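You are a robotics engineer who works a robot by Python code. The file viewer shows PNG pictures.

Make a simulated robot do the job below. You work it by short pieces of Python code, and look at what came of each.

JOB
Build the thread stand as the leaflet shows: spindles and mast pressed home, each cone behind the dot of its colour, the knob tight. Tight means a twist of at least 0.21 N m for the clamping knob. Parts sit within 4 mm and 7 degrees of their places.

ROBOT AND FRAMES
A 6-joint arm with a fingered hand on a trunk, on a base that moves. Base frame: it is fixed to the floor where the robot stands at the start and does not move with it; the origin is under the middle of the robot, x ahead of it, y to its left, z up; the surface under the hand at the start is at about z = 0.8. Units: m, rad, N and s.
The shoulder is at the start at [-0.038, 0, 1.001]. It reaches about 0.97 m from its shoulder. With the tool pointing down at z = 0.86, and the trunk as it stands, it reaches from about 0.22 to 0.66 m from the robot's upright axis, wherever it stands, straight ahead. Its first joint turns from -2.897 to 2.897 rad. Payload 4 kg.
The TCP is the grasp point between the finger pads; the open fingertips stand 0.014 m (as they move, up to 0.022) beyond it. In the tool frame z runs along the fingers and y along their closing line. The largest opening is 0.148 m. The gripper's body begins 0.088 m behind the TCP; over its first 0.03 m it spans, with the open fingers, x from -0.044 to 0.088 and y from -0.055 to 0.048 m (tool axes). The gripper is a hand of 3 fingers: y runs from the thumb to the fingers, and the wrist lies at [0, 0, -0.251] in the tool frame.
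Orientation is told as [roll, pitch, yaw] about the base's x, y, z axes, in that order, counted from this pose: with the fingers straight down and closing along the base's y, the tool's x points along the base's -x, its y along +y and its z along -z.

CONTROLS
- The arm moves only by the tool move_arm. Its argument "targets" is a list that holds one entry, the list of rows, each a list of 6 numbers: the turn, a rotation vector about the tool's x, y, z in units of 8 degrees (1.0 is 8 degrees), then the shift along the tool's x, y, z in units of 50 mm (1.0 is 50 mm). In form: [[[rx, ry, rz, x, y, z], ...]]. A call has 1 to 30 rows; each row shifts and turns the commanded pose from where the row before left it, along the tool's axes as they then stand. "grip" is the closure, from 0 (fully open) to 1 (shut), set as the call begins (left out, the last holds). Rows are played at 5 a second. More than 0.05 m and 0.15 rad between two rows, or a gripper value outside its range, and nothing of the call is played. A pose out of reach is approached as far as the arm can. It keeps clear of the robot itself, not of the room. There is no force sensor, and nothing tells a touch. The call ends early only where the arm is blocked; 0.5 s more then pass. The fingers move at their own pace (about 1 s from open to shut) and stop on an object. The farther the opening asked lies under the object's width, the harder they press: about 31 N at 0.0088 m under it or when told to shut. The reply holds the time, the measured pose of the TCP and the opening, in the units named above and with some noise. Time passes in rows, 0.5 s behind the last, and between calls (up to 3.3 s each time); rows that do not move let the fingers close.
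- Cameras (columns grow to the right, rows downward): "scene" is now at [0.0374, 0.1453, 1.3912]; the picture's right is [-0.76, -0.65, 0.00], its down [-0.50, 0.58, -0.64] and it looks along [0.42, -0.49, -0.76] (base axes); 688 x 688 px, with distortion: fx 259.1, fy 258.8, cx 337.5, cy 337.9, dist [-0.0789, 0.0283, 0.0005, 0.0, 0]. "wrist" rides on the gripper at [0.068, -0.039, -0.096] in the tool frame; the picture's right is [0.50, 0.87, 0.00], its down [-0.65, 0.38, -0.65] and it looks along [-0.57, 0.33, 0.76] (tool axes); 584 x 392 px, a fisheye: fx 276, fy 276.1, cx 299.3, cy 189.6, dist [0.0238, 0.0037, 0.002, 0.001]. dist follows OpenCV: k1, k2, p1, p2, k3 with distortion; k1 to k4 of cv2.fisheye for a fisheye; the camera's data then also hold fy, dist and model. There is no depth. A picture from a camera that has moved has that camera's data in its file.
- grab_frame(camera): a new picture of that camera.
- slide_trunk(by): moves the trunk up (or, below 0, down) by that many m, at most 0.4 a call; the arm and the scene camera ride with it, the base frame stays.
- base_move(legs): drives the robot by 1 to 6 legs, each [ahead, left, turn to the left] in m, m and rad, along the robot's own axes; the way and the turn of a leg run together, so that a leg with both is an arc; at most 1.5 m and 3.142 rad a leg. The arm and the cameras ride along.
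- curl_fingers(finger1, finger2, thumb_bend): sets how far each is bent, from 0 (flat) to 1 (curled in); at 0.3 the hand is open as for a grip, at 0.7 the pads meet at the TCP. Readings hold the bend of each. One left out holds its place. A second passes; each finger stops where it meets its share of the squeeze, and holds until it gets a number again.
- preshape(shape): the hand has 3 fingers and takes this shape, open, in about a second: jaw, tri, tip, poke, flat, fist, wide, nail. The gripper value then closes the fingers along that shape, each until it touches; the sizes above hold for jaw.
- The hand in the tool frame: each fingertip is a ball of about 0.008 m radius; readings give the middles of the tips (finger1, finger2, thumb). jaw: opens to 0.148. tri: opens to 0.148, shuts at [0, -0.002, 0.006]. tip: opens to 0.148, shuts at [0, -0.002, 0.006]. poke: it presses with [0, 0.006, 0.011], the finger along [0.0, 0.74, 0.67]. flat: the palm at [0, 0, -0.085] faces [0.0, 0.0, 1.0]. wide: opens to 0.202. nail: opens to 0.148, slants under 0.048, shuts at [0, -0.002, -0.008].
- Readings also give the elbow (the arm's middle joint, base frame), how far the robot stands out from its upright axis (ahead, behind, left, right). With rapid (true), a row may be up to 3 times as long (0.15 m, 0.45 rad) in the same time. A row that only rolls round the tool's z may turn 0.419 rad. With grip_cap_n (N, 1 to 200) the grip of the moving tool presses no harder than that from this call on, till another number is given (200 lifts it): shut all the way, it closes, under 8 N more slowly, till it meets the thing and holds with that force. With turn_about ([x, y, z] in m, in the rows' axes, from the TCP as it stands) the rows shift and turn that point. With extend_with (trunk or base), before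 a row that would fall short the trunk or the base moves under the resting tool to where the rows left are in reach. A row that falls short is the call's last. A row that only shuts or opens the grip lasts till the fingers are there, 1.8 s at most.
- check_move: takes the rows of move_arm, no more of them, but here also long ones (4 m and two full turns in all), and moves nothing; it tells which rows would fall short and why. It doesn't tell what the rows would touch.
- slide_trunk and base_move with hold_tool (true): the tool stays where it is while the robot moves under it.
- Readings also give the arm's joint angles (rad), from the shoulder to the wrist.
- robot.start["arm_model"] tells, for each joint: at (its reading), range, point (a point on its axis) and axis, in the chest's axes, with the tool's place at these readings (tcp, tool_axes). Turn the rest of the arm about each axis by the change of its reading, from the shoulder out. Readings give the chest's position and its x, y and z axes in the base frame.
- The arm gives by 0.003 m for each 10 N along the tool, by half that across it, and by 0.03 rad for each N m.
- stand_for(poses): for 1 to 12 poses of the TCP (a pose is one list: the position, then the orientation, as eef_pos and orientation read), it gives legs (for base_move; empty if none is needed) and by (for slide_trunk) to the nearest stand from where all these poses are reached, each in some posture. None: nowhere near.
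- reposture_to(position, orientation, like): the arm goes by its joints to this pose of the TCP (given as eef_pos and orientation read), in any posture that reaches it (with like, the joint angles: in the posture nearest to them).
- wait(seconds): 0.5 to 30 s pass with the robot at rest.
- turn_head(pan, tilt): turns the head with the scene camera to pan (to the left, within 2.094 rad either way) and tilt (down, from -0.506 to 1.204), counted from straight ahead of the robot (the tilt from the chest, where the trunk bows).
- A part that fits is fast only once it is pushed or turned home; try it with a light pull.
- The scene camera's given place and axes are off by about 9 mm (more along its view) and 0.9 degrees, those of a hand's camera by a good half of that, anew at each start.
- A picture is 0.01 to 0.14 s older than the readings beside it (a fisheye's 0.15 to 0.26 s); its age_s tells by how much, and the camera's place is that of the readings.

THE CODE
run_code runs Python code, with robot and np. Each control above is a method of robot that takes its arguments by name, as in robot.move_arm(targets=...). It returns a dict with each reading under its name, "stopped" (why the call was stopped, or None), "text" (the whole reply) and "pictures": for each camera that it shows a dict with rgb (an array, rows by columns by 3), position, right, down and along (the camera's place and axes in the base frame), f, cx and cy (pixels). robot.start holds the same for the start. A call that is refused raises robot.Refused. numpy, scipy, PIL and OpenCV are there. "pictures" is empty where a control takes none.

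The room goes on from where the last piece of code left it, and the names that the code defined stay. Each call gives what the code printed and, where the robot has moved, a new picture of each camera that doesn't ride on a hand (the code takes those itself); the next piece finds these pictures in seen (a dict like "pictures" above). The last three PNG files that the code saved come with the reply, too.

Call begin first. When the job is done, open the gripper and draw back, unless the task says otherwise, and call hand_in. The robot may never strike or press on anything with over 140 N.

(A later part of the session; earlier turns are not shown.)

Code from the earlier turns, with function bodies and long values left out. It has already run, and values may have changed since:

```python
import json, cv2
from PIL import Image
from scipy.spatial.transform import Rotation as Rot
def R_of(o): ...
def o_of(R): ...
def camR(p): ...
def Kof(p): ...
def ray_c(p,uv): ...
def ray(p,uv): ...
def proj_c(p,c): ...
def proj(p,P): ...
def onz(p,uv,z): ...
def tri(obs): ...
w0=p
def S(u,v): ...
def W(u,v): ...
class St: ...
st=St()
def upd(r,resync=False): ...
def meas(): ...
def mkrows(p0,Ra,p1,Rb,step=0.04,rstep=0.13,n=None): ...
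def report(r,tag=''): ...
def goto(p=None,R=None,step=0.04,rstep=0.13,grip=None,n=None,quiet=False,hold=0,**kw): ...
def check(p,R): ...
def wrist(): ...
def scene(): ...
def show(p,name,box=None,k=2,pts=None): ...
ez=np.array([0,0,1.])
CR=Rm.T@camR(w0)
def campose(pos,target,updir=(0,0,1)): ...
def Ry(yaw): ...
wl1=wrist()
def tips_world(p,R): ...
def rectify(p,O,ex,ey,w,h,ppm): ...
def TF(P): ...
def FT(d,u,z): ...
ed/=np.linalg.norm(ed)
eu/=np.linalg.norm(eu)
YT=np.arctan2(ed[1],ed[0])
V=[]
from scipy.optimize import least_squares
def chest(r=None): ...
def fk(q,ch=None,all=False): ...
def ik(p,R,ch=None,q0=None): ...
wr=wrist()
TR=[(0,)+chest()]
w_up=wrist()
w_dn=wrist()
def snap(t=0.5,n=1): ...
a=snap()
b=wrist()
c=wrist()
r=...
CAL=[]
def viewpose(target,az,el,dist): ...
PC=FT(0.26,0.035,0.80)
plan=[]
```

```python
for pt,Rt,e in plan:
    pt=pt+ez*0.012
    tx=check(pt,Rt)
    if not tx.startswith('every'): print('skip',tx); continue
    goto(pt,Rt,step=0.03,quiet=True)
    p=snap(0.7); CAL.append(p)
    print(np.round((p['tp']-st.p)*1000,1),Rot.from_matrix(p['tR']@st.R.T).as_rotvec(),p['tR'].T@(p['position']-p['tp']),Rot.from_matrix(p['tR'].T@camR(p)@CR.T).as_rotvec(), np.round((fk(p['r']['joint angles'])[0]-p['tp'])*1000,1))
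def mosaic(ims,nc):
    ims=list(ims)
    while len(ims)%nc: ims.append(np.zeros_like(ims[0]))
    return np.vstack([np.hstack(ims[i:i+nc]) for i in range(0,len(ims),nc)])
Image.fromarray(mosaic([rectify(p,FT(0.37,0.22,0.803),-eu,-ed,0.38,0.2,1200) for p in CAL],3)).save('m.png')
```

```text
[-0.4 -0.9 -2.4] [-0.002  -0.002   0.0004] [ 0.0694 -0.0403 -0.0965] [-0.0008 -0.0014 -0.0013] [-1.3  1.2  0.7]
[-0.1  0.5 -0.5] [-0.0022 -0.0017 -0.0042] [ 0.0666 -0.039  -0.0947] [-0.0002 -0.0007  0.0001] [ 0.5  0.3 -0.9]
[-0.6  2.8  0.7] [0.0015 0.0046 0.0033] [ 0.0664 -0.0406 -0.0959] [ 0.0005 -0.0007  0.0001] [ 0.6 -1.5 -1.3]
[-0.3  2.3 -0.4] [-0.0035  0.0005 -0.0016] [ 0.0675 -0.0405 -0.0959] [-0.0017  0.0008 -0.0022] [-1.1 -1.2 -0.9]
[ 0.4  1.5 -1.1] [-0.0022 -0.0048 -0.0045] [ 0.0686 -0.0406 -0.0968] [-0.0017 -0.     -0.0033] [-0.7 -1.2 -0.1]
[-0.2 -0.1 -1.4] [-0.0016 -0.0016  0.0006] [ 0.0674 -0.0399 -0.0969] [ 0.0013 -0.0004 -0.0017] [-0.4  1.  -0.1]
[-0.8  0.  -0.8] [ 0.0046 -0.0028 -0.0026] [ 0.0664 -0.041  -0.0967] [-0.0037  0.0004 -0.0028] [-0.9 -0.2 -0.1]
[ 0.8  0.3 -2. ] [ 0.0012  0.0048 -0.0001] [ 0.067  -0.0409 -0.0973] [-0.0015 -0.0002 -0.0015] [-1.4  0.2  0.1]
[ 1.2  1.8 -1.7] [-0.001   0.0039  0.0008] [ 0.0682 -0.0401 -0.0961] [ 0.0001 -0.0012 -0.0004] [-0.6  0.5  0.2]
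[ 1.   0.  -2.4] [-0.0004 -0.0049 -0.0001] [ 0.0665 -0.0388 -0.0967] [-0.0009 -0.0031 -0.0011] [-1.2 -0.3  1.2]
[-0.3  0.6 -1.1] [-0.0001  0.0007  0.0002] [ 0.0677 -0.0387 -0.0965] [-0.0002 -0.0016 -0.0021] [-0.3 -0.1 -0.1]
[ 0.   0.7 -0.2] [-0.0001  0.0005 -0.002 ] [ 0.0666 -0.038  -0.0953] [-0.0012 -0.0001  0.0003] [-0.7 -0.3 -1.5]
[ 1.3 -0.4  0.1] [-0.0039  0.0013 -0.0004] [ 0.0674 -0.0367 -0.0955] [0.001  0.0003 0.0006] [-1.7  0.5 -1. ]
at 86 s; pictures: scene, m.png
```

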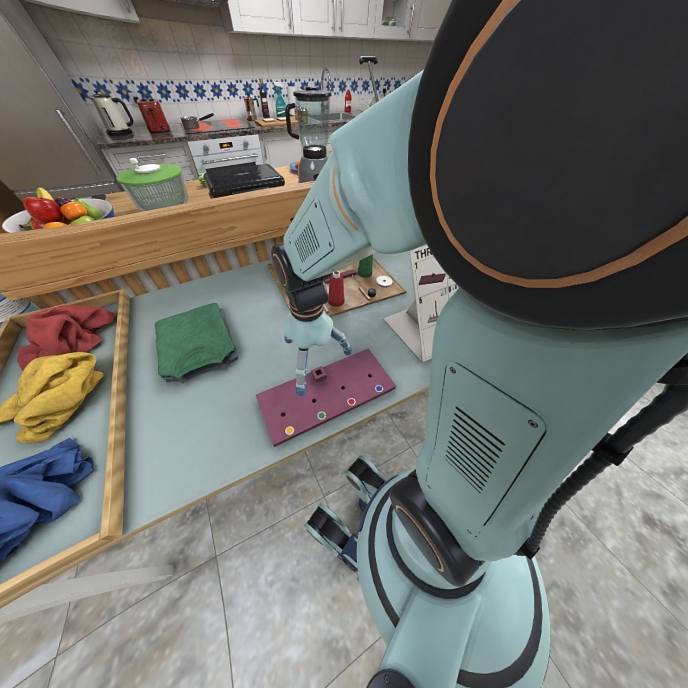

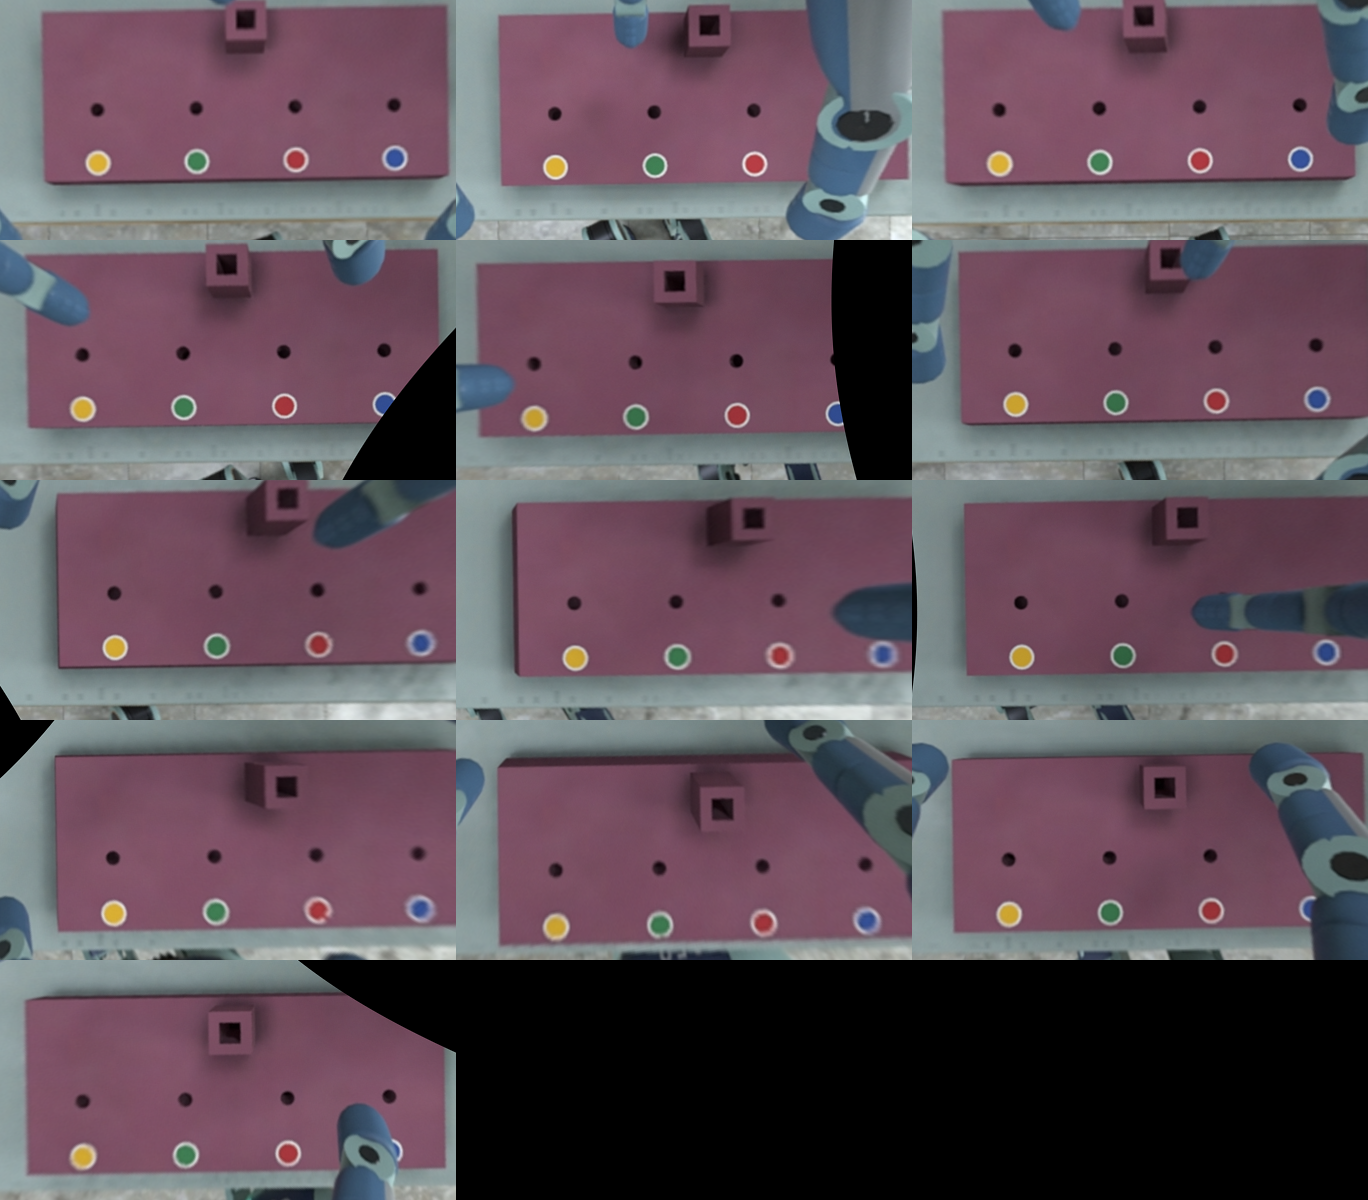

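```python
from scipy import ndimage as ndi
def patch(p,C,half,ppm,ex=None,ey=None):
    ex=-eu if ex is None else ex; ey=-ed if ey is None else ey
    O=C-half*ex-half*ey
    return rectify(p,O,ex,ey,2*half,2*half,ppm).astype(np.float32),O,ex,ey
def find_circle(p,C,rad,sign,search=0.012,ppm=4000,rout=None,ret_img=False):
    """circle edge of radius rad on the horizontal plane through C. sign=+1: brighter inside"""
    half=search+rad*1.6
    im,O,ex,ey=patch(p,C,half,ppm); g=im.mean(2)
    n=int(rad*1.4*ppm)+1; yy,xx=np.mgrid[-n:n+1,-n:n+1]; rr=np.hypot(xx,yy)/ppm
    w=min(0.0025,0.35*rad)
    k=((rr<rad)&(rr>rad-w)).astype(np.float32); k2=((rr>=rad)&(rr<rad+w)).astype(np.float32)
    k=sign*(k/k.sum()-k2/k2.sum())
    sc=cv2.matchTemplate(g,k,cv2.TM_CCORR)
    iy,ix=np.unravel_index(sc.argmax(),sc.shape); c=np.array([ix+n,iy+n],float)
    # refine by radial edges
    ang=np.linspace(0,2*np.pi,48,endpoint=False); R_=rad*ppm
    gs=ndi.gaussian_filter(g,1.0)
    for it in range(3):
        rs=np.linspace(R_-0.0015*ppm,R_+0.0015*ppm,41)
        X=c[0]+np.cos(ang)[:,None]*rs; Y=c[1]+np.sin(ang)[:,None]*rs
        pr=ndi.map_coordinates(gs,[Y,X],order=1); gr=-sign*np.gradient(pr,axis=1)
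        gw=np.clip(gr-0.5*gr.max(1,keepdims=True),0,None)+1e-9
        re=(gw*rs).sum(1)/gw.sum(1)
        A=np.c_[np.cos(ang),np.sin(ang),np.ones(48)]; ww=np.ones(48)
        for _ in range(5):
            s=np.linalg.lstsq(A*ww[:,None],re*ww,rcond=None)[0]; res=re-A@s; ww=1/np.sqrt(1+(res/(0.0002*ppm))**2)
        c+=s[:2]; R_=s[2]
    P=O+c[0]/ppm*ex+c[1]/ppm*ey
    out=dict(P=P,uv=proj(p,P)[0],r=R_/ppm,score=float(sc.max()),rms=float(np.sqrt(np.mean(res**2))/ppm))
    if ret_img: out['im']=im; out['c']=c
    return out
zp=0.815
G=[FT(0.278+0.0013*i,0.138-0.079*i,zp) for i in range(4)]+[FT(0.236+0.0013*i,0.138-0.079*i,zp) for i in range(4)]
OBS=[]
for i,p in enumerate(CAL):
    row=''
    for j,g in enumerate(G):
        o=find_circle(p,g,0.0055 if j<4 else 0.0102,-1 if j<4 else 1,search=0.015)
        ok=o['score']>15 and o['rms']<0.0004 and 8<o['uv'][0]<576 and 8<o['uv'][1]<384
        row+=f" [{TF(o['P'])[0]*1000:.0f},{TF(o['P'])[1]*1000:.0f} r{o['r']*1000:.1f} s{o['score']:.0f} e{o['rms']*1000:.2f}{'' if ok else ' X'}]"
        if ok: OBS.append((i,j,o['uv']))
    print(i,row)
```

```text
0  [274,135 r5.0 s47 e0.07] [275,56 r5.0 s45 e0.08] [276,-23 r5.0 s44 e0.09] [278,-102 r5.0 s42 e0.08] [231,134 r10.0 s75 e0.10] [232,55 r10.0 s71 e0.09] [234,-24 r10.0 s71 e0.08] [235,-103 r10.1 s66 e0.12]
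1  [273,135 r5.2 s60 e0.06] [274,56 r5.2 s55 e0.05] [275,-22 r5.2 s55 e0.07] [269,-104 r6.2 s20 e0.67 X] [230,134 r9.7 s85 e0.05] [232,56 r9.7 s82 e0.05] [233,-23 r9.8 s84 e0.05] [243,-101 r9.6 s14 e0.80 X]
2  [273,140 r5.0 s47 e0.15] [274,60 r5.1 s52 e0.06] [276,-19 r5.2 s51 e0.06] [277,-99 r5.2 s52 e0.08] [230,139 r10.1 s74 e0.10] [232,60 r10.0 s77 e0.06] [233,-20 r9.9 s78 e0.05] [234,-99 r9.9 s76 e0.07]
3  [271,143 r5.1 s46 e0.09] [272,63 r5.2 s53 e0.08] [274,-16 r5.2 s54 e0.08] [275,-96 r5.2 s55 e0.05] [228,142 r10.0 s74 e0.11] [230,62 r9.9 s76 e0.07] [231,-17 r9.8 s81 e0.05] [232,-96 r9.8 s52 e0.40 X]
4  [267,144 r5.1 s38 e0.11] [268,64 r5.2 s46 e0.15] [270,-16 r5.2 s53 e0.09] [271,-96 r5.5 s25 e0.38 X] [224,144 r10.2 s63 e0.17] [225,64 r10.1 s65 e0.10] [227,-16 r9.9 s75 e0.04] [228,-96 r9.9 s47 e0.35 X]
5  [274,132 r5.2 s51 e0.05] [275,52 r5.2 s44 e0.09] [276,-27 r5.3 s43 e0.06] [278,-107 r5.2 s40 e0.09] [231,131 r9.8 s78 e0.04] [232,52 r9.9 s69 e0.05] [234,-28 r10.0 s68 e0.08] [235,-108 r10.2 s59 e0.16]
6  [271,129 r5.3 s48 e0.06] [272,49 r5.2 s38 e0.12] [273,-31 r5.1 s35 e0.10] [275,-112 r4.9 s29 e0.14] [228,128 r9.9 s82 e0.05] [229,48 r10.2 s64 e0.15] [230,-32 r10.4 s49 e0.25] [232,-113 r10.9 s39 e0.40]
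7  [267,128 r5.3 s49 e0.07] [268,48 r5.2 s39 e0.07] [269,-33 r5.1 s33 e0.12] [271,-92 r5.9 s8 e0.59 X] [224,127 r10.0 s77 e0.07] [225,46 r10.4 s57 e0.22] [226,-34 r10.8 s46 e0.32] [227,-116 r11.3 s30 e0.35]
8  [268,130 r5.2 s55 e0.06] [269,51 r5.3 s45 e0.06] [270,-29 r6.1 s5 e0.51 X] [271,-87 r5.7 s7 e0.54 X] [225,130 r9.8 s76 e0.05] [226,50 r9.9 s64 e0.08] [227,-30 r10.1 s58 e0.16] [228,-110 r10.4 s49 e0.26]
9  [262,130 r5.3 s52 e0.06] [263,50 r5.1 s42 e0.10] [264,-30 r5.1 s34 e0.10] [265,-110 r5.0 s27 e0.10] [218,129 r10.1 s60 e0.12] [219,49 r10.4 s38 e0.19] [221,-31 r10.5 s34 e0.32] [222,-112 r11.1 s25 e0.46 X]
10  [264,134 r4.9 s6 e0.96 X] [265,54 r4.8 s9 e0.75 X] [262,-27 r4.9 s9 e0.29 X] [299,-102 r4.4 s9 e0.66 X] [250,122 r10.1 s6 e0.82 X] [220,68 r9.7 s7 e0.78 X] [230,-37 r10.2 s7 e0.57 X] [233,-107 r9.5 s6 e0.77 X]
11  [260,136 r5.2 s18 e0.19] [261,56 r5.2 s19 e0.21] [263,-23 r5.1 s21 e0.11] [268,-93 r5.4 s15 e0.66 X] [217,135 r10.0 s17 e0.11] [231,46 r9.6 s7 e0.71 X] [219,-24 r10.0 s8 e0.13 X] [242,-116 r10.5 s19 e0.88 X]
12  [260,141 r5.2 s24 e0.14] [262,61 r5.3 s25 e0.11] [263,-19 r5.2 s26 e0.10] [264,-99 r5.3 s27 e0.08] [217,141 r10.3 s27 e0.25] [218,60 r10.3 s12 e0.18 X] [219,-20 r10.1 s13 e0.12 X] [221,-99 r10.0 s20 e0.73 X]
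at 86 s; pictures: none, as the robot has not moved
```

```python
CRn=np.array([[0.50,0.87,0.0],[-0.65,0.38,-0.65],[-0.57,0.33,0.76]]).T
CRm=Rot.from_matrix([p['tR'].T@p['nom'][1] for p in CAL]).mean().as_matrix()
CPm=np.mean([p['tR'].T@(p['nom'][0]-p['tp']) for p in CAL],0); print(CRm,CPm)
def orth(R):
    u,_,vt=np.linalg.svd(R); return u@vt
def src_pose(p,src):
    if src=='cam':
        R=orth(p['nom'][1])@CRm.T; return p['nom'][0]-R@CPm,R
    if src=='eef': return p['tp'],p['tR']
    if src=='fk':
        a,b=fk(p['r']['joint angles'],chest(p['r'])); return a,orth(b)
    if src=='avg':
        L=[src_pose(p,s) for s in ('cam','eef','fk')]
        return np.mean([l[0] for l in L],0),Rot.from_matrix([l[1] for l in L]).mean().as_matrix()
def ba(src,OBS,G,sp=0.0005,sr=0.001):
    TP=[src_pose(p,src) for p in CAL]; nv=len(CAL); ng=len(G)
    def f(x):
        cp=CPm+x[:3]; cR=CRm@Rot.from_rotvec(x[3:6]).as_matrix(); X=x[6:6+3*ng].reshape(-1,3); D=x[6+3*ng:].reshape(-1,6)
        out=[]
        for i in range(nv):
            ob=[o for o in OBS if o[0]==i]
            if not ob: continue
            R=TP[i][1]@Rot.from_rotvec(D[i,3:]).as_matrix(); t=TP[i][0]+D[i,:3]
            c=(X[[o[1] for o in ob]]-(t+R@cp))@(R@cR)
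            out.append(((proj_c(CAL[i],c)-np.array([o[2] for o in ob]))/0.1).ravel())
        out+= [(D[:,:3]/sp).ravel(),(D[:,3:]/sr).ravel(),x[:3]/0.005,x[3:6]/0.01]
        return np.concatenate(out)
    x0=np.r_[np.zeros(6),np.array(G).ravel(),np.zeros(6*nv)]
    s=least_squares(f,x0,loss='soft_l1',f_scale=2,x_scale=0.001)
    D=s.x[6+3*ng:].reshape(-1,6); cov=np.linalg.inv(s.jac.T@s.jac)
    print(src,'cost',round(s.cost,1),'dcam',s.x[:6],'sd',np.sqrt(np.diag(cov))[:6],'Dstd',D.std(0),'px',np.std(s.fun[:2*len(OBS)])*0.1)
    return s
for src in ['cam','eef','fk','avg']:
    s=ba(src,OBS,G)
print(TF(s.x[6:30].reshape(-1,3)))
```

```text
[[ 0.5002 -0.6558 -0.5655]
 [ 0.8659  0.3781  0.3275]
 [-0.0009 -0.6535  0.7569]] [ 0.0674 -0.0396 -0.0962]
cam cost 27.8 dcam [ 0.0043 -0.0031  0.0016  0.0031  0.0026  0.0029] sd [0.001  0.0007 0.0016 0.0007 0.002  0.0036] Dstd [0.0004 0.0005 0.0004 0.0002 0.0004 0.0005] px 0.03766660689896492
eef cost 47.8 dcam [ 0.0018 -0.0011  0.0058  0.0027  0.0014  0.006 ] sd [0.001  0.0008 0.0017 0.0007 0.0021 0.0038] Dstd [0.0006 0.0008 0.0006 0.0002 0.0003 0.0009] px 0.04082802406680953
fk cost 16.7 dcam [ 0.0033 -0.0022  0.0027  0.0029  0.0016  0.0039] sd [0.0009 0.0007 0.0015 0.0007 0.002  0.0036] Dstd [0.0002 0.0002 0.0002 0.0002 0.0002 0.0006] px 0.03650653810694093
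avg cost 21.2 dcam [ 0.0032 -0.0022  0.0032  0.0029  0.0019  0.0042] sd [0.0009 0.0007 0.0016 0.0007 0.002  0.0037] Dstd [0.0003 0.0004 0.0003 0.0001 0.0003 0.0005] px 0.03686912809875643
[[ 0.2675  0.1348  0.8161]
 [ 0.2685  0.0567  0.8161]
 [ 0.2695 -0.0214  0.8161]
 [ 0.2704 -0.0994  0.8161]
 [ 0.2255  0.1343  0.8165]
 [ 0.2264  0.0562  0.8165]
 [ 0.2274 -0.0219  0.8164]
 [ 0.2283 -0.0997  0.8167]]
at 86 s; pictures: none, as the robot has not moved
```

```python
s=ba('fk',OBS,G,sp=0.0003,sr=0.0007)
HE=dict(p=CPm+s.x[:3],R=CRm@Rot.from_rotvec(s.x[3:6]).as_matrix()); G=list(s.x[6:30].reshape(-1,3))
def setcam(p):
    t,R=src_pose(p,'fk'); p['fp'],p['fR']=t,R
    Rc=R@HE['R']; p['position']=t+R@HE['p']; p['right'],p['down'],p['along']=Rc.T
    return p
plan=[]
for azd,eld,dist,du in [(-220,50,0.42,0.05),(-180,40,0.40,0.03),(-130,60,0.45,0.02),(-90,35,0.38,0.02),(-90,55,0.17,0.0),(-45,60,0.45,0.02),(0,85,0.45,0.03),(0,55,0.19,0.03),(40,60,0.4,0.03),(90,55,0.19,0.04)]:
    pt,Rt=viewpose(FT(0.25,0.02+du,0.816),YT+np.radians(azd),np.radians(eld),dist)
    tx=check(pt,Rt); print(azd,TF(pt),round(tips_world(pt,Rt)[:,2].min(),3),tx[:60])
    if not tx.startswith('every'): continue
    goto(pt,Rt,step=0.04,quiet=True)
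    CAL.append(snap(0.7))
def detect_all():
    OBS=[]
    for i,p in enumerate(CAL):
        setcam(p); row=''
        for j,g in enumerate(G):
            uv=proj(p,g)[0]
            if not(12<uv[0]<572 and 12<uv[1]<380): continue
            o=find_circle(p,g,0.0052 if j<4 else 0.0099,-1 if j<4 else 1,search=0.004)
            ok=o['score']>22 and o['rms']<0.00022
            row+=f" {j}:{np.round((TF(o['P'])-TF(g))[:2]*1000,1)}{'' if ok else 'X'}"
            if ok: OBS.append((i,j,o['uv']))
        print(i,row)
    return OBS
OBS=detect_all()
s=ba('fk',OBS,G,sp=0.0003,sr=0.0007); print(TF(s.x[6:30].reshape(-1,3)))
```

```text
fk cost 23.5 dcam [ 0.0032 -0.0024  0.0027  0.003   0.0026  0.0024] sd [0.0006 0.0005 0.001  0.0006 0.0017 0.003 ] Dstd [0.0002 0.0002 0.0002 0.0002 0.0002 0.0005] px 0.03979682823153183
-220 [ 0.3979 -0.0538  1.0407] 1.033 every row is in reach
fingertips at the last pose, as now be
-180 [0.4636 0.0502 0.991 ] 0.978 every row is in reach
fingertips at the last pose, as now be
-130 [0.3565 0.1672 1.0968] 1.075 every row is in reach
fingertips at the last pose, as now be
-90 [0.2498 0.2517 0.9602] 0.944 every row is in reach
fingertips at the last pose, as now be
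-90 [0.2498 0.0491 0.8519] 0.837 every row is in reach
fingertips at the last pose, as now be
-45 [0.1325 0.1572 1.0968] 1.075 every row is in reach
fingertips at the last pose, as now be
0 [0.2183 0.0498 1.1406] 1.087 every row is in reach
fingertips at the last pose, as now be
0 [0.2094 0.0498 0.8683] 0.854 every row is in reach
fingertips at the last pose, as now be
40 [ 0.1422 -0.0407  1.0535] 1.032 every row is in reach
fingertips at the last pose, as now be
90 [0.2502 0.0194 0.8683] 0.854 every row is in reach
fingertips at the last pose, as now be
0  0:[ 0.  -0.5] 1:[-0.  -0.6] 2:[ 0.  -0.6] 3:[-0.1 -0.5] 4:[-0.  -0.6] 5:[-0.  -0.5] 6:[ 0.  -0.5] 7:[-0.  -0.4]
1  0:[0.4 0.5] 1:[0.4 0.4] 2:[0.3 0.5] 3:[-5.3 -4.1]X 4:[0.4 0.5] 5:[0.4 0.5] 6:[0.4 0.5] 7:[ 7.1 -2.1]X
2  0:[-0. -0.] 1:[-0.1 -0.1] 2:[-0.2 -0.1] 3:[-0.2 -0. ] 4:[-0. -0.] 5:[-0.1 -0. ] 6:[-0.1  0. ] 7:[-0.2 -0. ]
3  0:[-0.6 -0.3] 1:[-0.4 -0.1] 2:[-0.4 -0. ] 3:[-0.4  0.2] 4:[-0.5 -0.2] 5:[-0.4 -0.2] 6:[-0.4 -0. ]
4  0:[ 0.3 -0.5] 1:[ 0.1 -0.2] 2:[ 0.1 -0.1] 4:[ 0.3 -0.3] 5:[ 0.2 -0.2] 6:[ 0.1 -0.1]
5  0:[0.3 0.2] 1:[0.3 0. ] 2:[0.5 0.1] 3:[ 0.5 -0. ] 4:[0.3 0.1] 5:[0.3 0.1] 6:[ 0.4 -0. ] 7:[ 0.5 -0.1]
6  0:[-0.2 -0.1] 1:[-0.2 -0.1] 2:[-0.2 -0. ] 3:[-0.1 -0.2] 4:[-0.1 -0.1] 5:[-0.2 -0.1] 6:[-0.2 -0.1]X 7:[-0.2 -0. ]X
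7  0:[-0.1 -0.1] 1:[-0.2 -0.1] 2:[-0.3 -0.1] 3:[3.8 2.4]X 4:[-0.2 -0.2] 5:[-0.2 -0.1] 6:[-0.4 -0.1]X 7:[-0.3 -0.3]X
8  0:[0.2 0.3] 1:[0.2 0.2] 2:[ 0.1 -0. ]X 3:[ 3.9 -4.7]X 4:[0.  0.4] 5:[0.  0.2] 6:[ 0.  -0.1] 7:[-0.  -0.1]X
9  0:[-0.2 -0.2] 1:[-0.2 -0.1] 2:[-0.2 -0.2] 3:[-0.4 -0.3] 4:[-0.3 -0.1] 5:[-0.3 -0.1] 6:[-0.1 -0.2]X 7:[-0.1 -0.4]X
10  0:[ 0.1 -0. ] 1:[-0.1 -0.1] 2:[ 0.1 -0.2] 3:[ 0.  -0.3] 4:[0.1 0. ] 5:[0.2 0.1]X 6:[-0.1 -0.2]X 7:[ 0.5 -0.3]X
11  0:[-0.2 -0.1] 1:[-0.2 -0. ] 2:[-0.  -0.2] 3:[4.4 7.1]X 4:[-0.1 -0.1] 5:[-0.1 -0. ] 6:[-0.1 -0.1] 7:[ 0.3 -0.1]X
12  0:[0.  0.1] 1:[0.2 0.1] 2:[0.1 0.1] 3:[ 0.2 -0. ] 4:[ 0.1 -0. ]X 5:[0.2 0. ] 6:[ 0.1 -0. ] 7:[ 0.5 -0. ]X
13  0:[ 0.3 -0.9] 1:[ 0.1 -0.7] 2:[-0.2 -0.4] 3:[-0.3 -0.6] 4:[ 0.4 -0.7]X 5:[ 0.3 -0.7]X 6:[ 0.  -0.6] 7:[ 0.2 -0.8]
14  0:[-0.8 -0.2] 1:[-0.9 -0.2] 2:[-0.7 -0.2] 3:[-0.7 -0. ] 4:[-0.5 -0.1] 5:[-0.9  0. ] 6:[-0.7 -0.1]X 7:[-0.4  0. ]X
15  0:[-0.3 -0.1] 1:[-0.3  0. ] 2:[-0.1  0.3] 3:[-0.1 -0.2] 4:[-0.3 -0.2] 5:[-0.2 -0.1]X 6:[0.2 0.2]X 7:[ 0.4 -0.3]X
16  0:[-0.1 -0.2] 1:[-0.2 -0.3] 2:[-0.6 -0.1] 3:[-0.1 -0.2]X 4:[-0.  -0.4] 5:[-0.3 -0.3]X 6:[-0.3  0.1]X 7:[-0.5  0.1]X
17  1:[-0.5  0.1] 2:[-0.4  0.1] 3:[-0.1  0. ] 5:[-0.5 -0. ] 6:[-0.4 -0.1] 7:[-0.  -0.2]X
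18  0:[-0.6 -0.2] 1:[-0.3  0. ] 2:[-0.4  0. ] 3:[-0.4 -0.1] 4:[-0.4 -0.2] 5:[-0.4 -0.1]X 6:[-0.3 -0.3]X 7:[-0.5  0.1]
19  0:[ 0.8 -0.2] 1:[ 0.8 -0.2] 2:[ 0.8 -0.1] 3:[ 0.9 -0.2] 4:[ 0.9 -0.4] 5:[ 0.8 -0.2]X 6:[ 0.9 -0.2] 7:[ 0.9 -0.2]
20  0:[0.2 0.2] 1:[0.2 0.1] 2:[ 0. -0.] 3:[ 0.1 -4.5]X 4:[0.2 0.3] 5:[0.1 0.1] 6:[ 0.1 -0. ] 7:[-4.5 -5.8]X
21  0:[ 0.8 -0.1] 1:[ 0.6 -0. ] 2:[ 0.7 -0. ] 3:[ 0.9 -0.1] 4:[ 0.6 -0.1] 5:[ 0.6 -0.1] 6:[0.8 0. ] 7:[ 0.6 -0.2]
22  0:[0.5 0.8] 1:[0.6 0.5] 2:[0.6 0.4] 4:[0.4 0.7] 5:[0.5 0.4] 6:[0.5 0.3]
fk cost 54.2 dcam [ 0.003  -0.0021  0.0033  0.003   0.0023  0.0034] sd [0.0002 0.0002 0.0005 0.0004 0.0007 0.0013] Dstd [0.0003 0.0002 0.0001 0.0002 0.0004 0.0005] px 0.04571346899162117
[[ 0.2673  0.1346  0.8161]
 [ 0.2683  0.0566  0.8161]
 [ 0.2693 -0.0214  0.8161]
 [ 0.2704 -0.0993  0.8161]
 [ 0.2253  0.134   0.8165]
 [ 0.2263  0.056   0.8165]
 [ 0.2273 -0.0219  0.8165]
 [ 0.2284 -0.0998  0.8164]]
at 110 s; pictures: scene
```

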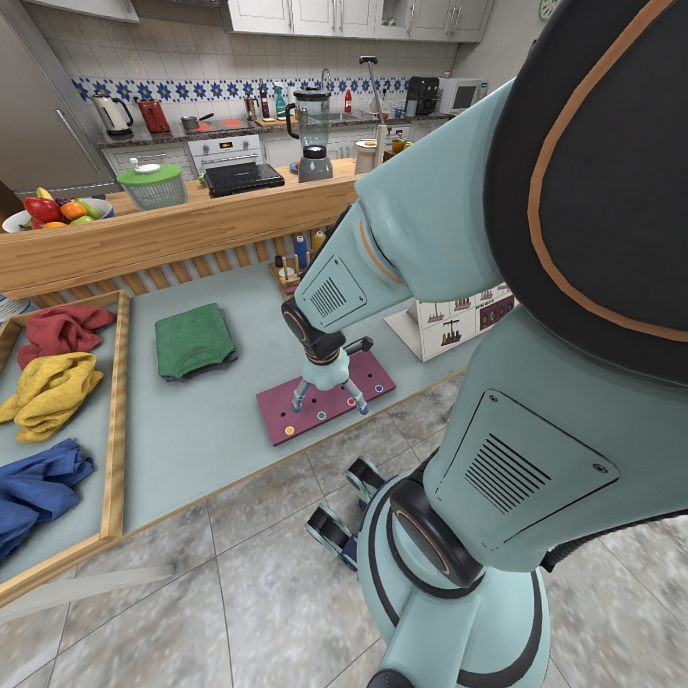

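```python
HE=dict(p=CPm+s.x[:3],R=CRm@Rot.from_rotvec(s.x[3:6]).as_matrix()); G=list(s.x[6:30].reshape(-1,3))
HOLES=np.array(G[:4]); DOTS=np.array(G[4:])
CP=HE['p']; CR=HE['R']
def look(t=0.7,n=2): return setcam(snap(t,n))
goto(FT(0.28,0.03,1.0),Ry(-0.9))
TV=[]
for c,t in [((0.42,0.02,1.10),(0.70,-0.10,0.83)),((0.52,0.16,1.06),(0.75,-0.12,0.83)),((0.64,0.20,1.04),(0.78,-0.12,0.84)),((0.55,-0.05,1.12),(0.80,-0.12,0.84)),((0.52,-0.22,1.16),(0.80,-0.28,0.86)),((0.48,-0.34,1.22),(0.75,-0.2,0.86))]:
    pt,Rt=campose(FT(*c),FT(*t))
    tx=check(pt,Rt); print(TF(pt),round(tips_world(pt,Rt)[:,2].min(),3),tx[:160])
    if not tx.startswith('every'): continue
    goto(pt,Rt,quiet=True); TV.append(look())
Image.fromarray(mosaic([cv2.resize(p['rgb'][::-1,::-1],None,fx=1.5,fy=1.5,interpolation=cv2.INTER_CUBIC) for p in TV],2)).save('m.png')
```

```text
t 113.0 pos [ 0.2713 -0.0799  0.9982] ori [-0.001  0.003 -0.906] err mm [ 1.5  0.8 -1.8] rot [ 0.002  0.003 -0.006] open 0.1477 stop None
[ 0.5063 -0.0164  1.0191] 1.007 every row is in reach
fingertips at the last pose, as now bent (base frame): [[0.484, -0.133, 1.007], [0.517, -0.27, 1.024], [0.382, -0.232, 1.007]]
[0.5873 0.079  0.995 ] 0.977 every row is in reach
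fingertips at the last pose, as now bent (base frame): [[0.63, -0.099, 0.977], [0.595, -0.232, 1.013], [0.493, -0.139, 0.978]]
[0.6839 0.1011 0.9798] 0.96 would fall short: row 3 (row 3: the arm is stretched; short by 0.019 m and 0.052 rad; the last pose is in reach with the trunk moved by 0.1 m; with extend_with 
[ 0.6323 -0.0724  1.0303] 1.022 every row is in reach
fingertips at the last pose, as now bent (base frame): [[0.567, -0.231, 1.022], [0.619, -0.363, 1.028], [0.478, -0.342, 1.023]]
[ 0.6048 -0.2376  1.0715] 1.063 would fall short: row 4, 5 (row 4: the arm is stretched; short by 0.021 m and 0.0 rad; the last pose is in reach with the trunk moved by 0.15 m; with extend_wit
[ 0.5517 -0.3022  1.1264] 1.119 would fall short: row 5, 6, 7 (row 5: the arm is stretched; short by 0.039 m and 0.105 rad; the last pose is in reach with the trunk moved by 0.1 m; with extend
at 120 s; pictures: scene, m.png
```

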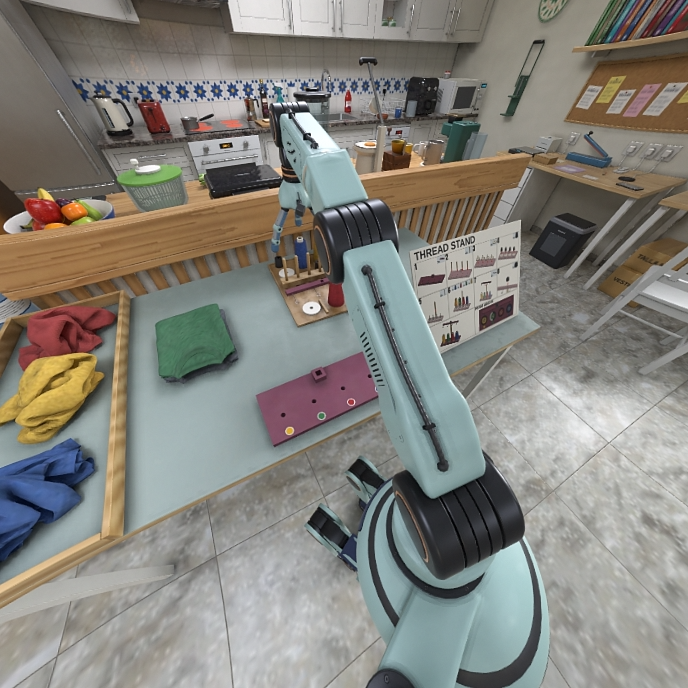

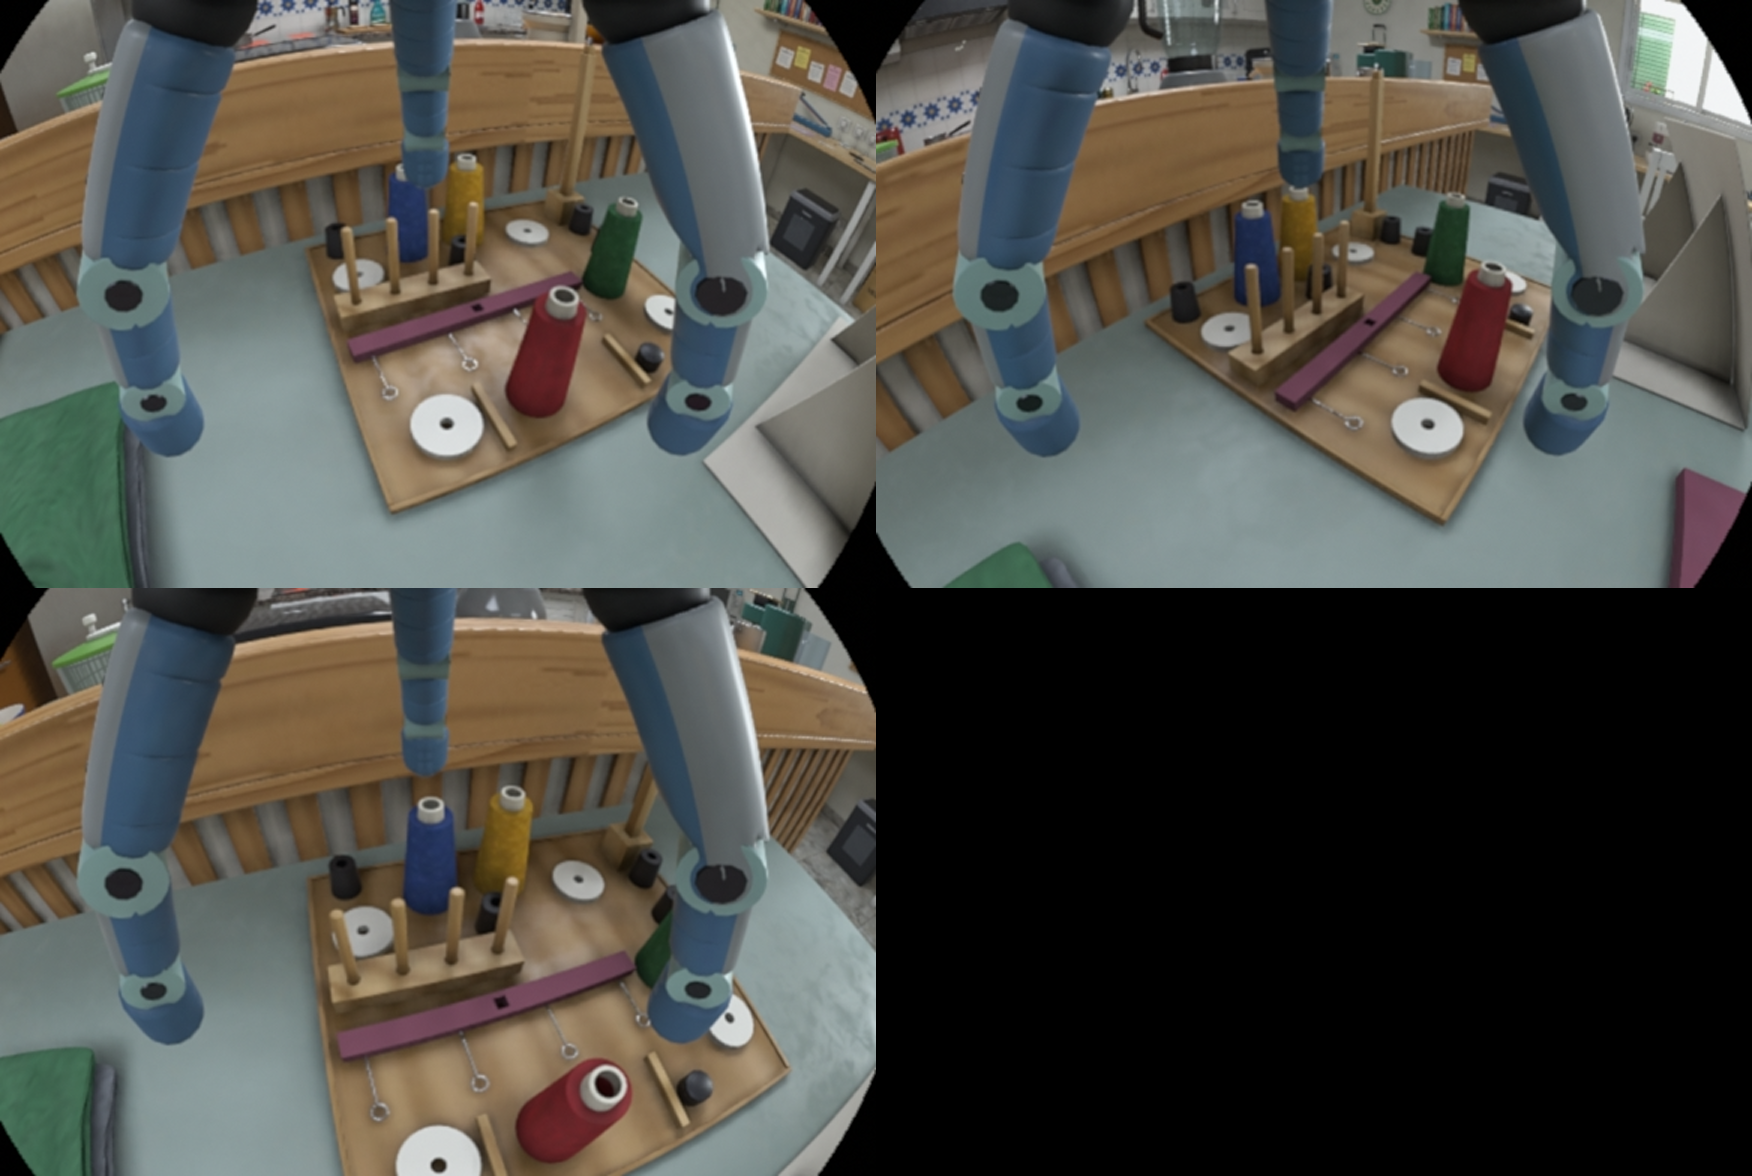

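```python
def setcam_nom(p):
    if 'nom' not in p: p['nom']=(np.array(p['position']),camR(p))
    t,R=src_pose(p,'cam'); Rc=R@HE['R']; p['position']=t+R@HE['p']; p['right'],p['down'],p['along']=Rc.T
    return p
for p in V+[wl1,wr,w_up,w_dn,w0]: setcam_nom(p)
def FL(x,y,k): return (583-((x+.5)/k-.5),391-((y+.5)/k-.5))
def A(x,y): return (V[0],FL(x,y,2.5))
def B(x,y): return (V[1],FL(x,y,2.5))
def M(x,y):
    i=int(x//876)+2*int(y//588); return (TV[i],FL(x%876,y%588,1.5))
F={
'sp1':[A(517,441),B(601,337),M(347,230),M(1251,268),M(336,914)],
'sp2':[A(567,442),B(683,341),M(391,222),M(1287,250),M(398,903)],
'sp3':[A(618,442),B(766,346),M(433,212),M(1318,236),M(457,891)],
'sp4':[A(669,442),B(847,352),M(472,205),M(1343,224),M(512,882)],
'sp1b':[B(609,447),M(355,303),M(1257,351),M(353,980)],
'sp4b':[B(820,459),M(468,273),M(1342,296),M(498,949)],
'discNL':[A(541,674),B(638,712),M(446,424),M(1428,424),M(438,1164)],
'discNR':[A(907,653),M(729,1018)],
'discFL':[A(566,471),B(645,391),M(358,274),M(1229,328),M(363,930)],
'discFR':[A(807,467),B(979,406),M(527,231),M(1352,251),M(578,879)],
'red':[A(641,602),B(870,617),M(565,295),M(1493,268),M(606,1079)],
'green':[A(876,492),M(630,203),M(1457,196)],
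'blue':[A(636,361),B(773,235),M(1253,205),M(431,804)],
'yellow':[A(722,361),B(896,246),M(467,158),M(513,793)],
'hFL':[A(563,402),B(640,296),M(335,226),M(1183,286),M(342,862)],
'hM':[A(690,466),M(460,241),M(493,900)],
'hR1':[A(901,456),B(1102,404),M(583,208),M(1392,219),M(652,856)],
'hR2':[A(906,501),M(1424,230)],
'knob':[A(818,695),B(1055,738),M(651,351),M(1522,309),M(698,1083)],
'barhole':[A(656,559),B(800,527),M(477,308),M(1370,322),M(501,1002)],
'barL_back':[A(508,550),B(565,508),M(346,340),M(1276,390),M(336,1032)],
'barL_front':[A(503,569),B(561,540),M(352,356),M(1294,402),M(341,1056)],
'barR_back':[A(812,549),B(1013,519),M(574,272),M(1422,274),M(627,953)],
'eye1':[A(515,622),B(585,622),M(390,392),M(1353,422),M(379,1111)],
'eye2':[A(605,624),B(735,626),M(470,364),M(1400,370),M(479,1083)],
'masttop':[A(934,218),M(589,38),M(1377,65)],
'trayNL':[A(455,735),B(495,805),M(392,513),M(1445,521)],
'trayNR':[A(971,744),B(1220,790),M(789,1070)],
'trayFL':[A(536,413),B(590,314),M(306,245),M(1146,322),M(308,880)],
'rackNL':[B(572,466),M(340,316),M(1247,366),M(332,1003)],
'rackNR':[B(851,480),M(490,280),M(1363,298),M(523,960)],
'strip1a':[B(721,665),M(477,385),M(1422,384)],
'strip1b':[B(717,795),M(512,445),M(1489,413)],
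}
PT={}
for k,o in F.items():
    X,e=tri(o); PT[k]=X; print(k,TF(X),np.round(np.abs(e).max(),1))
```

```text
sp1 [ 0.7347 -0.0402  0.9085] 0.7
sp2 [ 0.7335 -0.0824  0.9081] 0.7
sp3 [ 0.7327 -0.1244  0.9083] 0.8
sp4 [ 0.7321 -0.1661  0.9078] 0.8
sp1b [ 0.7336 -0.0392  0.8236] 1.0
sp4b [ 0.7292 -0.166   0.8249] 0.9
discNL [ 0.5751 -0.0663  0.8125] 1.2
discNR [ 0.5921 -0.3561  0.8135] 0.2
discFL [ 0.7931 -0.0576  0.8123] 0.5
discFR [ 0.7975 -0.2929  0.8118] 0.4
red [ 0.577  -0.155   0.9164] 2.5
green [ 0.6696 -0.3224  0.917 ] 1.1
blue [ 0.8263 -0.1331  0.917 ] 0.9
yellow [ 0.8265 -0.2095  0.917 ] 0.8
hFL [ 0.857  -0.0503  0.8437] 0.9
hM [ 0.7779 -0.1798  0.8345] 0.6
hR1 [ 0.7835 -0.3787  0.8398] 1.0
hR2 [ 0.7276 -0.3729  0.84  ] 0.9
knob [ 0.5538 -0.2791  0.8216] 0.9
barhole [ 0.6839 -0.1522  0.8171] 0.4
barL_back [ 0.693  -0.0179  0.8166] 1.3
barL_front [ 0.6726 -0.0177  0.8156] 1.2
barR_back [ 0.6906 -0.2865  0.819 ] 2.1
eye1 [ 0.6254 -0.0359  0.8084] 0.8
eye2 [ 0.6255 -0.1137  0.8094] 0.9
masttop [ 0.8216 -0.3728  1.0662] 0.8
trayNL [0.5242 0.0001 0.804 ] 1.2
trayNR [ 0.5145 -0.3996  0.8037] 0.7
trayFL [ 0.8812 -0.0104  0.8084] 2.3
rackNL [ 0.7198 -0.0184  0.8239] 2.9
rackNR [ 0.7145 -0.1848  0.8205] 1.3
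strip1a [ 0.6002 -0.1065  0.8125] 0.4
strip1b [ 0.5342 -0.1036  0.8158] 1.0
at 120 s; pictures: none, as the robot has not moved
```

```python
goto([0.36,0.0,1.12],Ry(-0.9))
r=upd(robot.turn_head(pan=-0.42,tilt=0.55))
HT={}
frames=[]
for sh in ['jaw','tri','tip','nail']:
    upd(robot.preshape(shape=sh)); HT[sh]=[]
    for g in [0,0.2,0.4,0.55,0.7,0.8,0.9,1.0]:
        r=upd(robot.move_arm(targets=[[[0.]*6]*2],grip=g))
        HT[sh].append((g,r['opening'],np.array(r['fingertips']),r['bend']))
        print(sh,g,r['opening'],r['fingertips'],r['bend'])
        if g in(0.55,0.9): 
            p=scene(); c=proj(p,st.p+ez*0.05)[0].astype(int); frames.append(cv2.resize(p['rgb'][c[1]-80:c[1]+70,c[0]-70:c[0]+70],None,fx=3,fy=3,interpolation=cv2.INTER_CUBIC))
Image.fromarray(mosaic(frames,4)).save('m.png')
show(wrist()['rgb'][::-1,::-1],'w.png')
```

```text
t 122.7 pos [ 0.3613 -0.0002  1.1193] ori [ 0.006 -0.004 -0.903] err mm [ 1.3 -0.2 -0.7] rot [ 0.001 -0.007 -0.003] open 0.1477 stop None
jaw 0 0.1477 [[0.0711, 0.0405, 0.0061], [-0.0714, 0.0415, 0.0065], [-0.0004, -0.0817, 0.006]] [0.3, 0.3, 0.3]
jaw 0.2 0.1155 [[0.0575, 0.033, 0.0062], [-0.0568, 0.0328, 0.0054], [0.001, -0.0663, 0.0056]] [0.39, 0.39, 0.39]
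jaw 0.4 0.089 [[0.0443, 0.0258, 0.0064], [-0.0448, 0.0264, 0.0057], [0.0002, -0.0527, 0.006]] [0.46, 0.46, 0.46]
jaw 0.55 0.0649 [[0.0353, 0.0205, 0.0062], [-0.0343, 0.0201, 0.0062], [0.0008, -0.041, 0.006]] [0.52, 0.52, 0.52]
jaw 0.7 0.0442 [[0.0249, 0.0134, 0.0051], [-0.0247, 0.0155, 0.006], [0.0001, -0.0301, 0.0049]] [0.59, 0.59, 0.58]
jaw 0.8 0.0286 [[0.0169, 0.0105, 0.005], [-0.0166, 0.0102, 0.0054], [-0.0007, -0.0223, 0.0049]] [0.64, 0.64, 0.62]
jaw 0.9 0.0145 [[0.0118, 0.007, 0.0064], [-0.0118, 0.0071, 0.0057], [-0.0001, -0.015, 0.0055]] [0.67, 0.67, 0.66]
jaw 1.0 0.0001 [[0.0051, 0.0032, 0.0059], [-0.0051, 0.0028, 0.0061], [0.0001, -0.0061, 0.0054]] [0.71, 0.71, 0.7]
tri 0 0.1472 [[0.0709, 0.0415, 0.0065], [-0.0715, 0.0409, 0.0058], [0.0003, -0.0827, 0.0063]] [0.3, 0.3, 0.31]
tri 0.2 0.1121 [[0.0546, 0.0318, 0.0062], [-0.0553, 0.0322, 0.0067], [-0.0004, -0.0658, 0.0062]] [0.4, 0.4, 0.4]
tri 0.4 0.0883 [[0.0444, 0.0256, 0.0063], [-0.0439, 0.0263, 0.0058], [0.0006, -0.0516, 0.0061]] [0.46, 0.46, 0.46]
tri 0.55 0.0669 [[0.0359, 0.0207, 0.0066], [-0.0348, 0.0203, 0.0058], [0.0001, -0.0411, 0.0055]] [0.52, 0.52, 0.52]
tri 0.7 0.0427 [[0.0258, 0.0155, 0.0058], [-0.0262, 0.0155, 0.0062], [-0.0002, -0.0305, 0.0062]] [0.58, 0.58, 0.58]
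tri 0.8 0.0305 [[0.0191, 0.0111, 0.005], [-0.0195, 0.011, 0.0051], [-0.0002, -0.0217, 0.0053]] [0.63, 0.63, 0.62]
tri 0.9 0.0142 [[0.0111, 0.0067, 0.005], [-0.0118, 0.0075, 0.0043], [-0.0005, -0.0136, 0.0061]] [0.68, 0.67, 0.66]
tri 1.0 0.0 [[0.0052, 0.0039, 0.0059], [-0.0051, 0.0045, 0.0039], [0.0001, -0.0047, 0.0056]] [0.71, 0.71, 0.7]
tip 0 0.1477 [[0.0711, 0.0413, 0.0063], [-0.0716, 0.0412, 0.0065], [0.0005, -0.0816, 0.0062]] [0.3, 0.3, 0.3]
tip 0.2 0.1122 [[0.0549, 0.0324, 0.0056], [-0.0567, 0.0323, 0.0075], [-0.0003, -0.0659, 0.0063]] [0.4, 0.4, 0.4]
tip 0.4 0.0888 [[0.0451, 0.0259, 0.0066], [-0.0437, 0.0262, 0.0054], [-0.001, -0.0536, 0.005]] [0.46, 0.46, 0.46]
tip 0.55 0.0664 [[0.0346, 0.0203, 0.0062], [-0.0351, 0.0202, 0.0061], [-0.0006, -0.0408, 0.0066]] [0.52, 0.52, 0.52]
tip 0.7 0.0444 [[0.025, 0.0152, 0.0062], [-0.0255, 0.015, 0.0065], [-0.0004, -0.0302, 0.0056]] [0.59, 0.59, 0.58]
tip 0.8 0.0294 [[0.0182, 0.0108, 0.0051], [-0.0179, 0.0106, 0.005], [0.0009, -0.0217, 0.005]] [0.63, 0.63, 0.62]
tip 0.9 0.0154 [[0.013, 0.0068, 0.0059], [-0.0125, 0.0074, 0.0052], [-0.0002, -0.0151, 0.0061]] [0.67, 0.66, 0.66]
tip 1.0 0.0 [[0.0053, 0.004, 0.0062], [-0.0054, 0.0043, 0.0055], [-0.0001, -0.005, 0.0059]] [0.71, 0.71, 0.7]
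nail 0 0.1478 [[0.0709, 0.0407, 0.0062], [-0.0709, 0.041, 0.0053], [-0.0005, -0.0826, 0.0056]] [0.3, 0.3, 0.3]
nail 0.2 0.1134 [[0.0568, 0.0328, 0.0066], [-0.0578, 0.0333, 0.0056], [-0.0006, -0.0665, 0.0066]] [0.38, 0.38, 0.4]
nail 0.4 0.0883 [[0.0457, 0.0255, 0.006], [-0.0449, 0.0259, 0.0062], [0.0001, -0.0509, 0.0059]] [0.46, 0.46, 0.46]
nail 0.55 0.0663 [[0.0359, 0.0198, 0.003], [-0.0353, 0.0202, 0.0022], [0.0007, -0.0409, 0.0034]] [0.53, 0.53, 0.48]
nail 0.7 0.0469 [[0.0256, 0.015, -0.0082], [-0.0257, 0.0152, -0.0076], [-0.0005, -0.0299, -0.008]] [0.62, 0.62, 0.5]
nail 0.8 0.0276 [[0.0195, 0.011, -0.0081], [-0.0188, 0.0115, -0.0083], [-0.0002, -0.0234, -0.008]] [0.67, 0.67, 0.55]
nail 0.9 0.0136 [[0.0122, 0.0079, -0.0086], [-0.0125, 0.0074, -0.0077], [0.0003, -0.0153, -0.0082]] [0.71, 0.71, 0.59]
nail 1.0 0.0 [[0.0049, 0.0042, -0.0081], [-0.0049, 0.0044, -0.0083], [0.0, -0.0052, -0.0081]] [0.75, 0.75, 0.83]
at 168 s; pictures: scene, m.png, w.png
```

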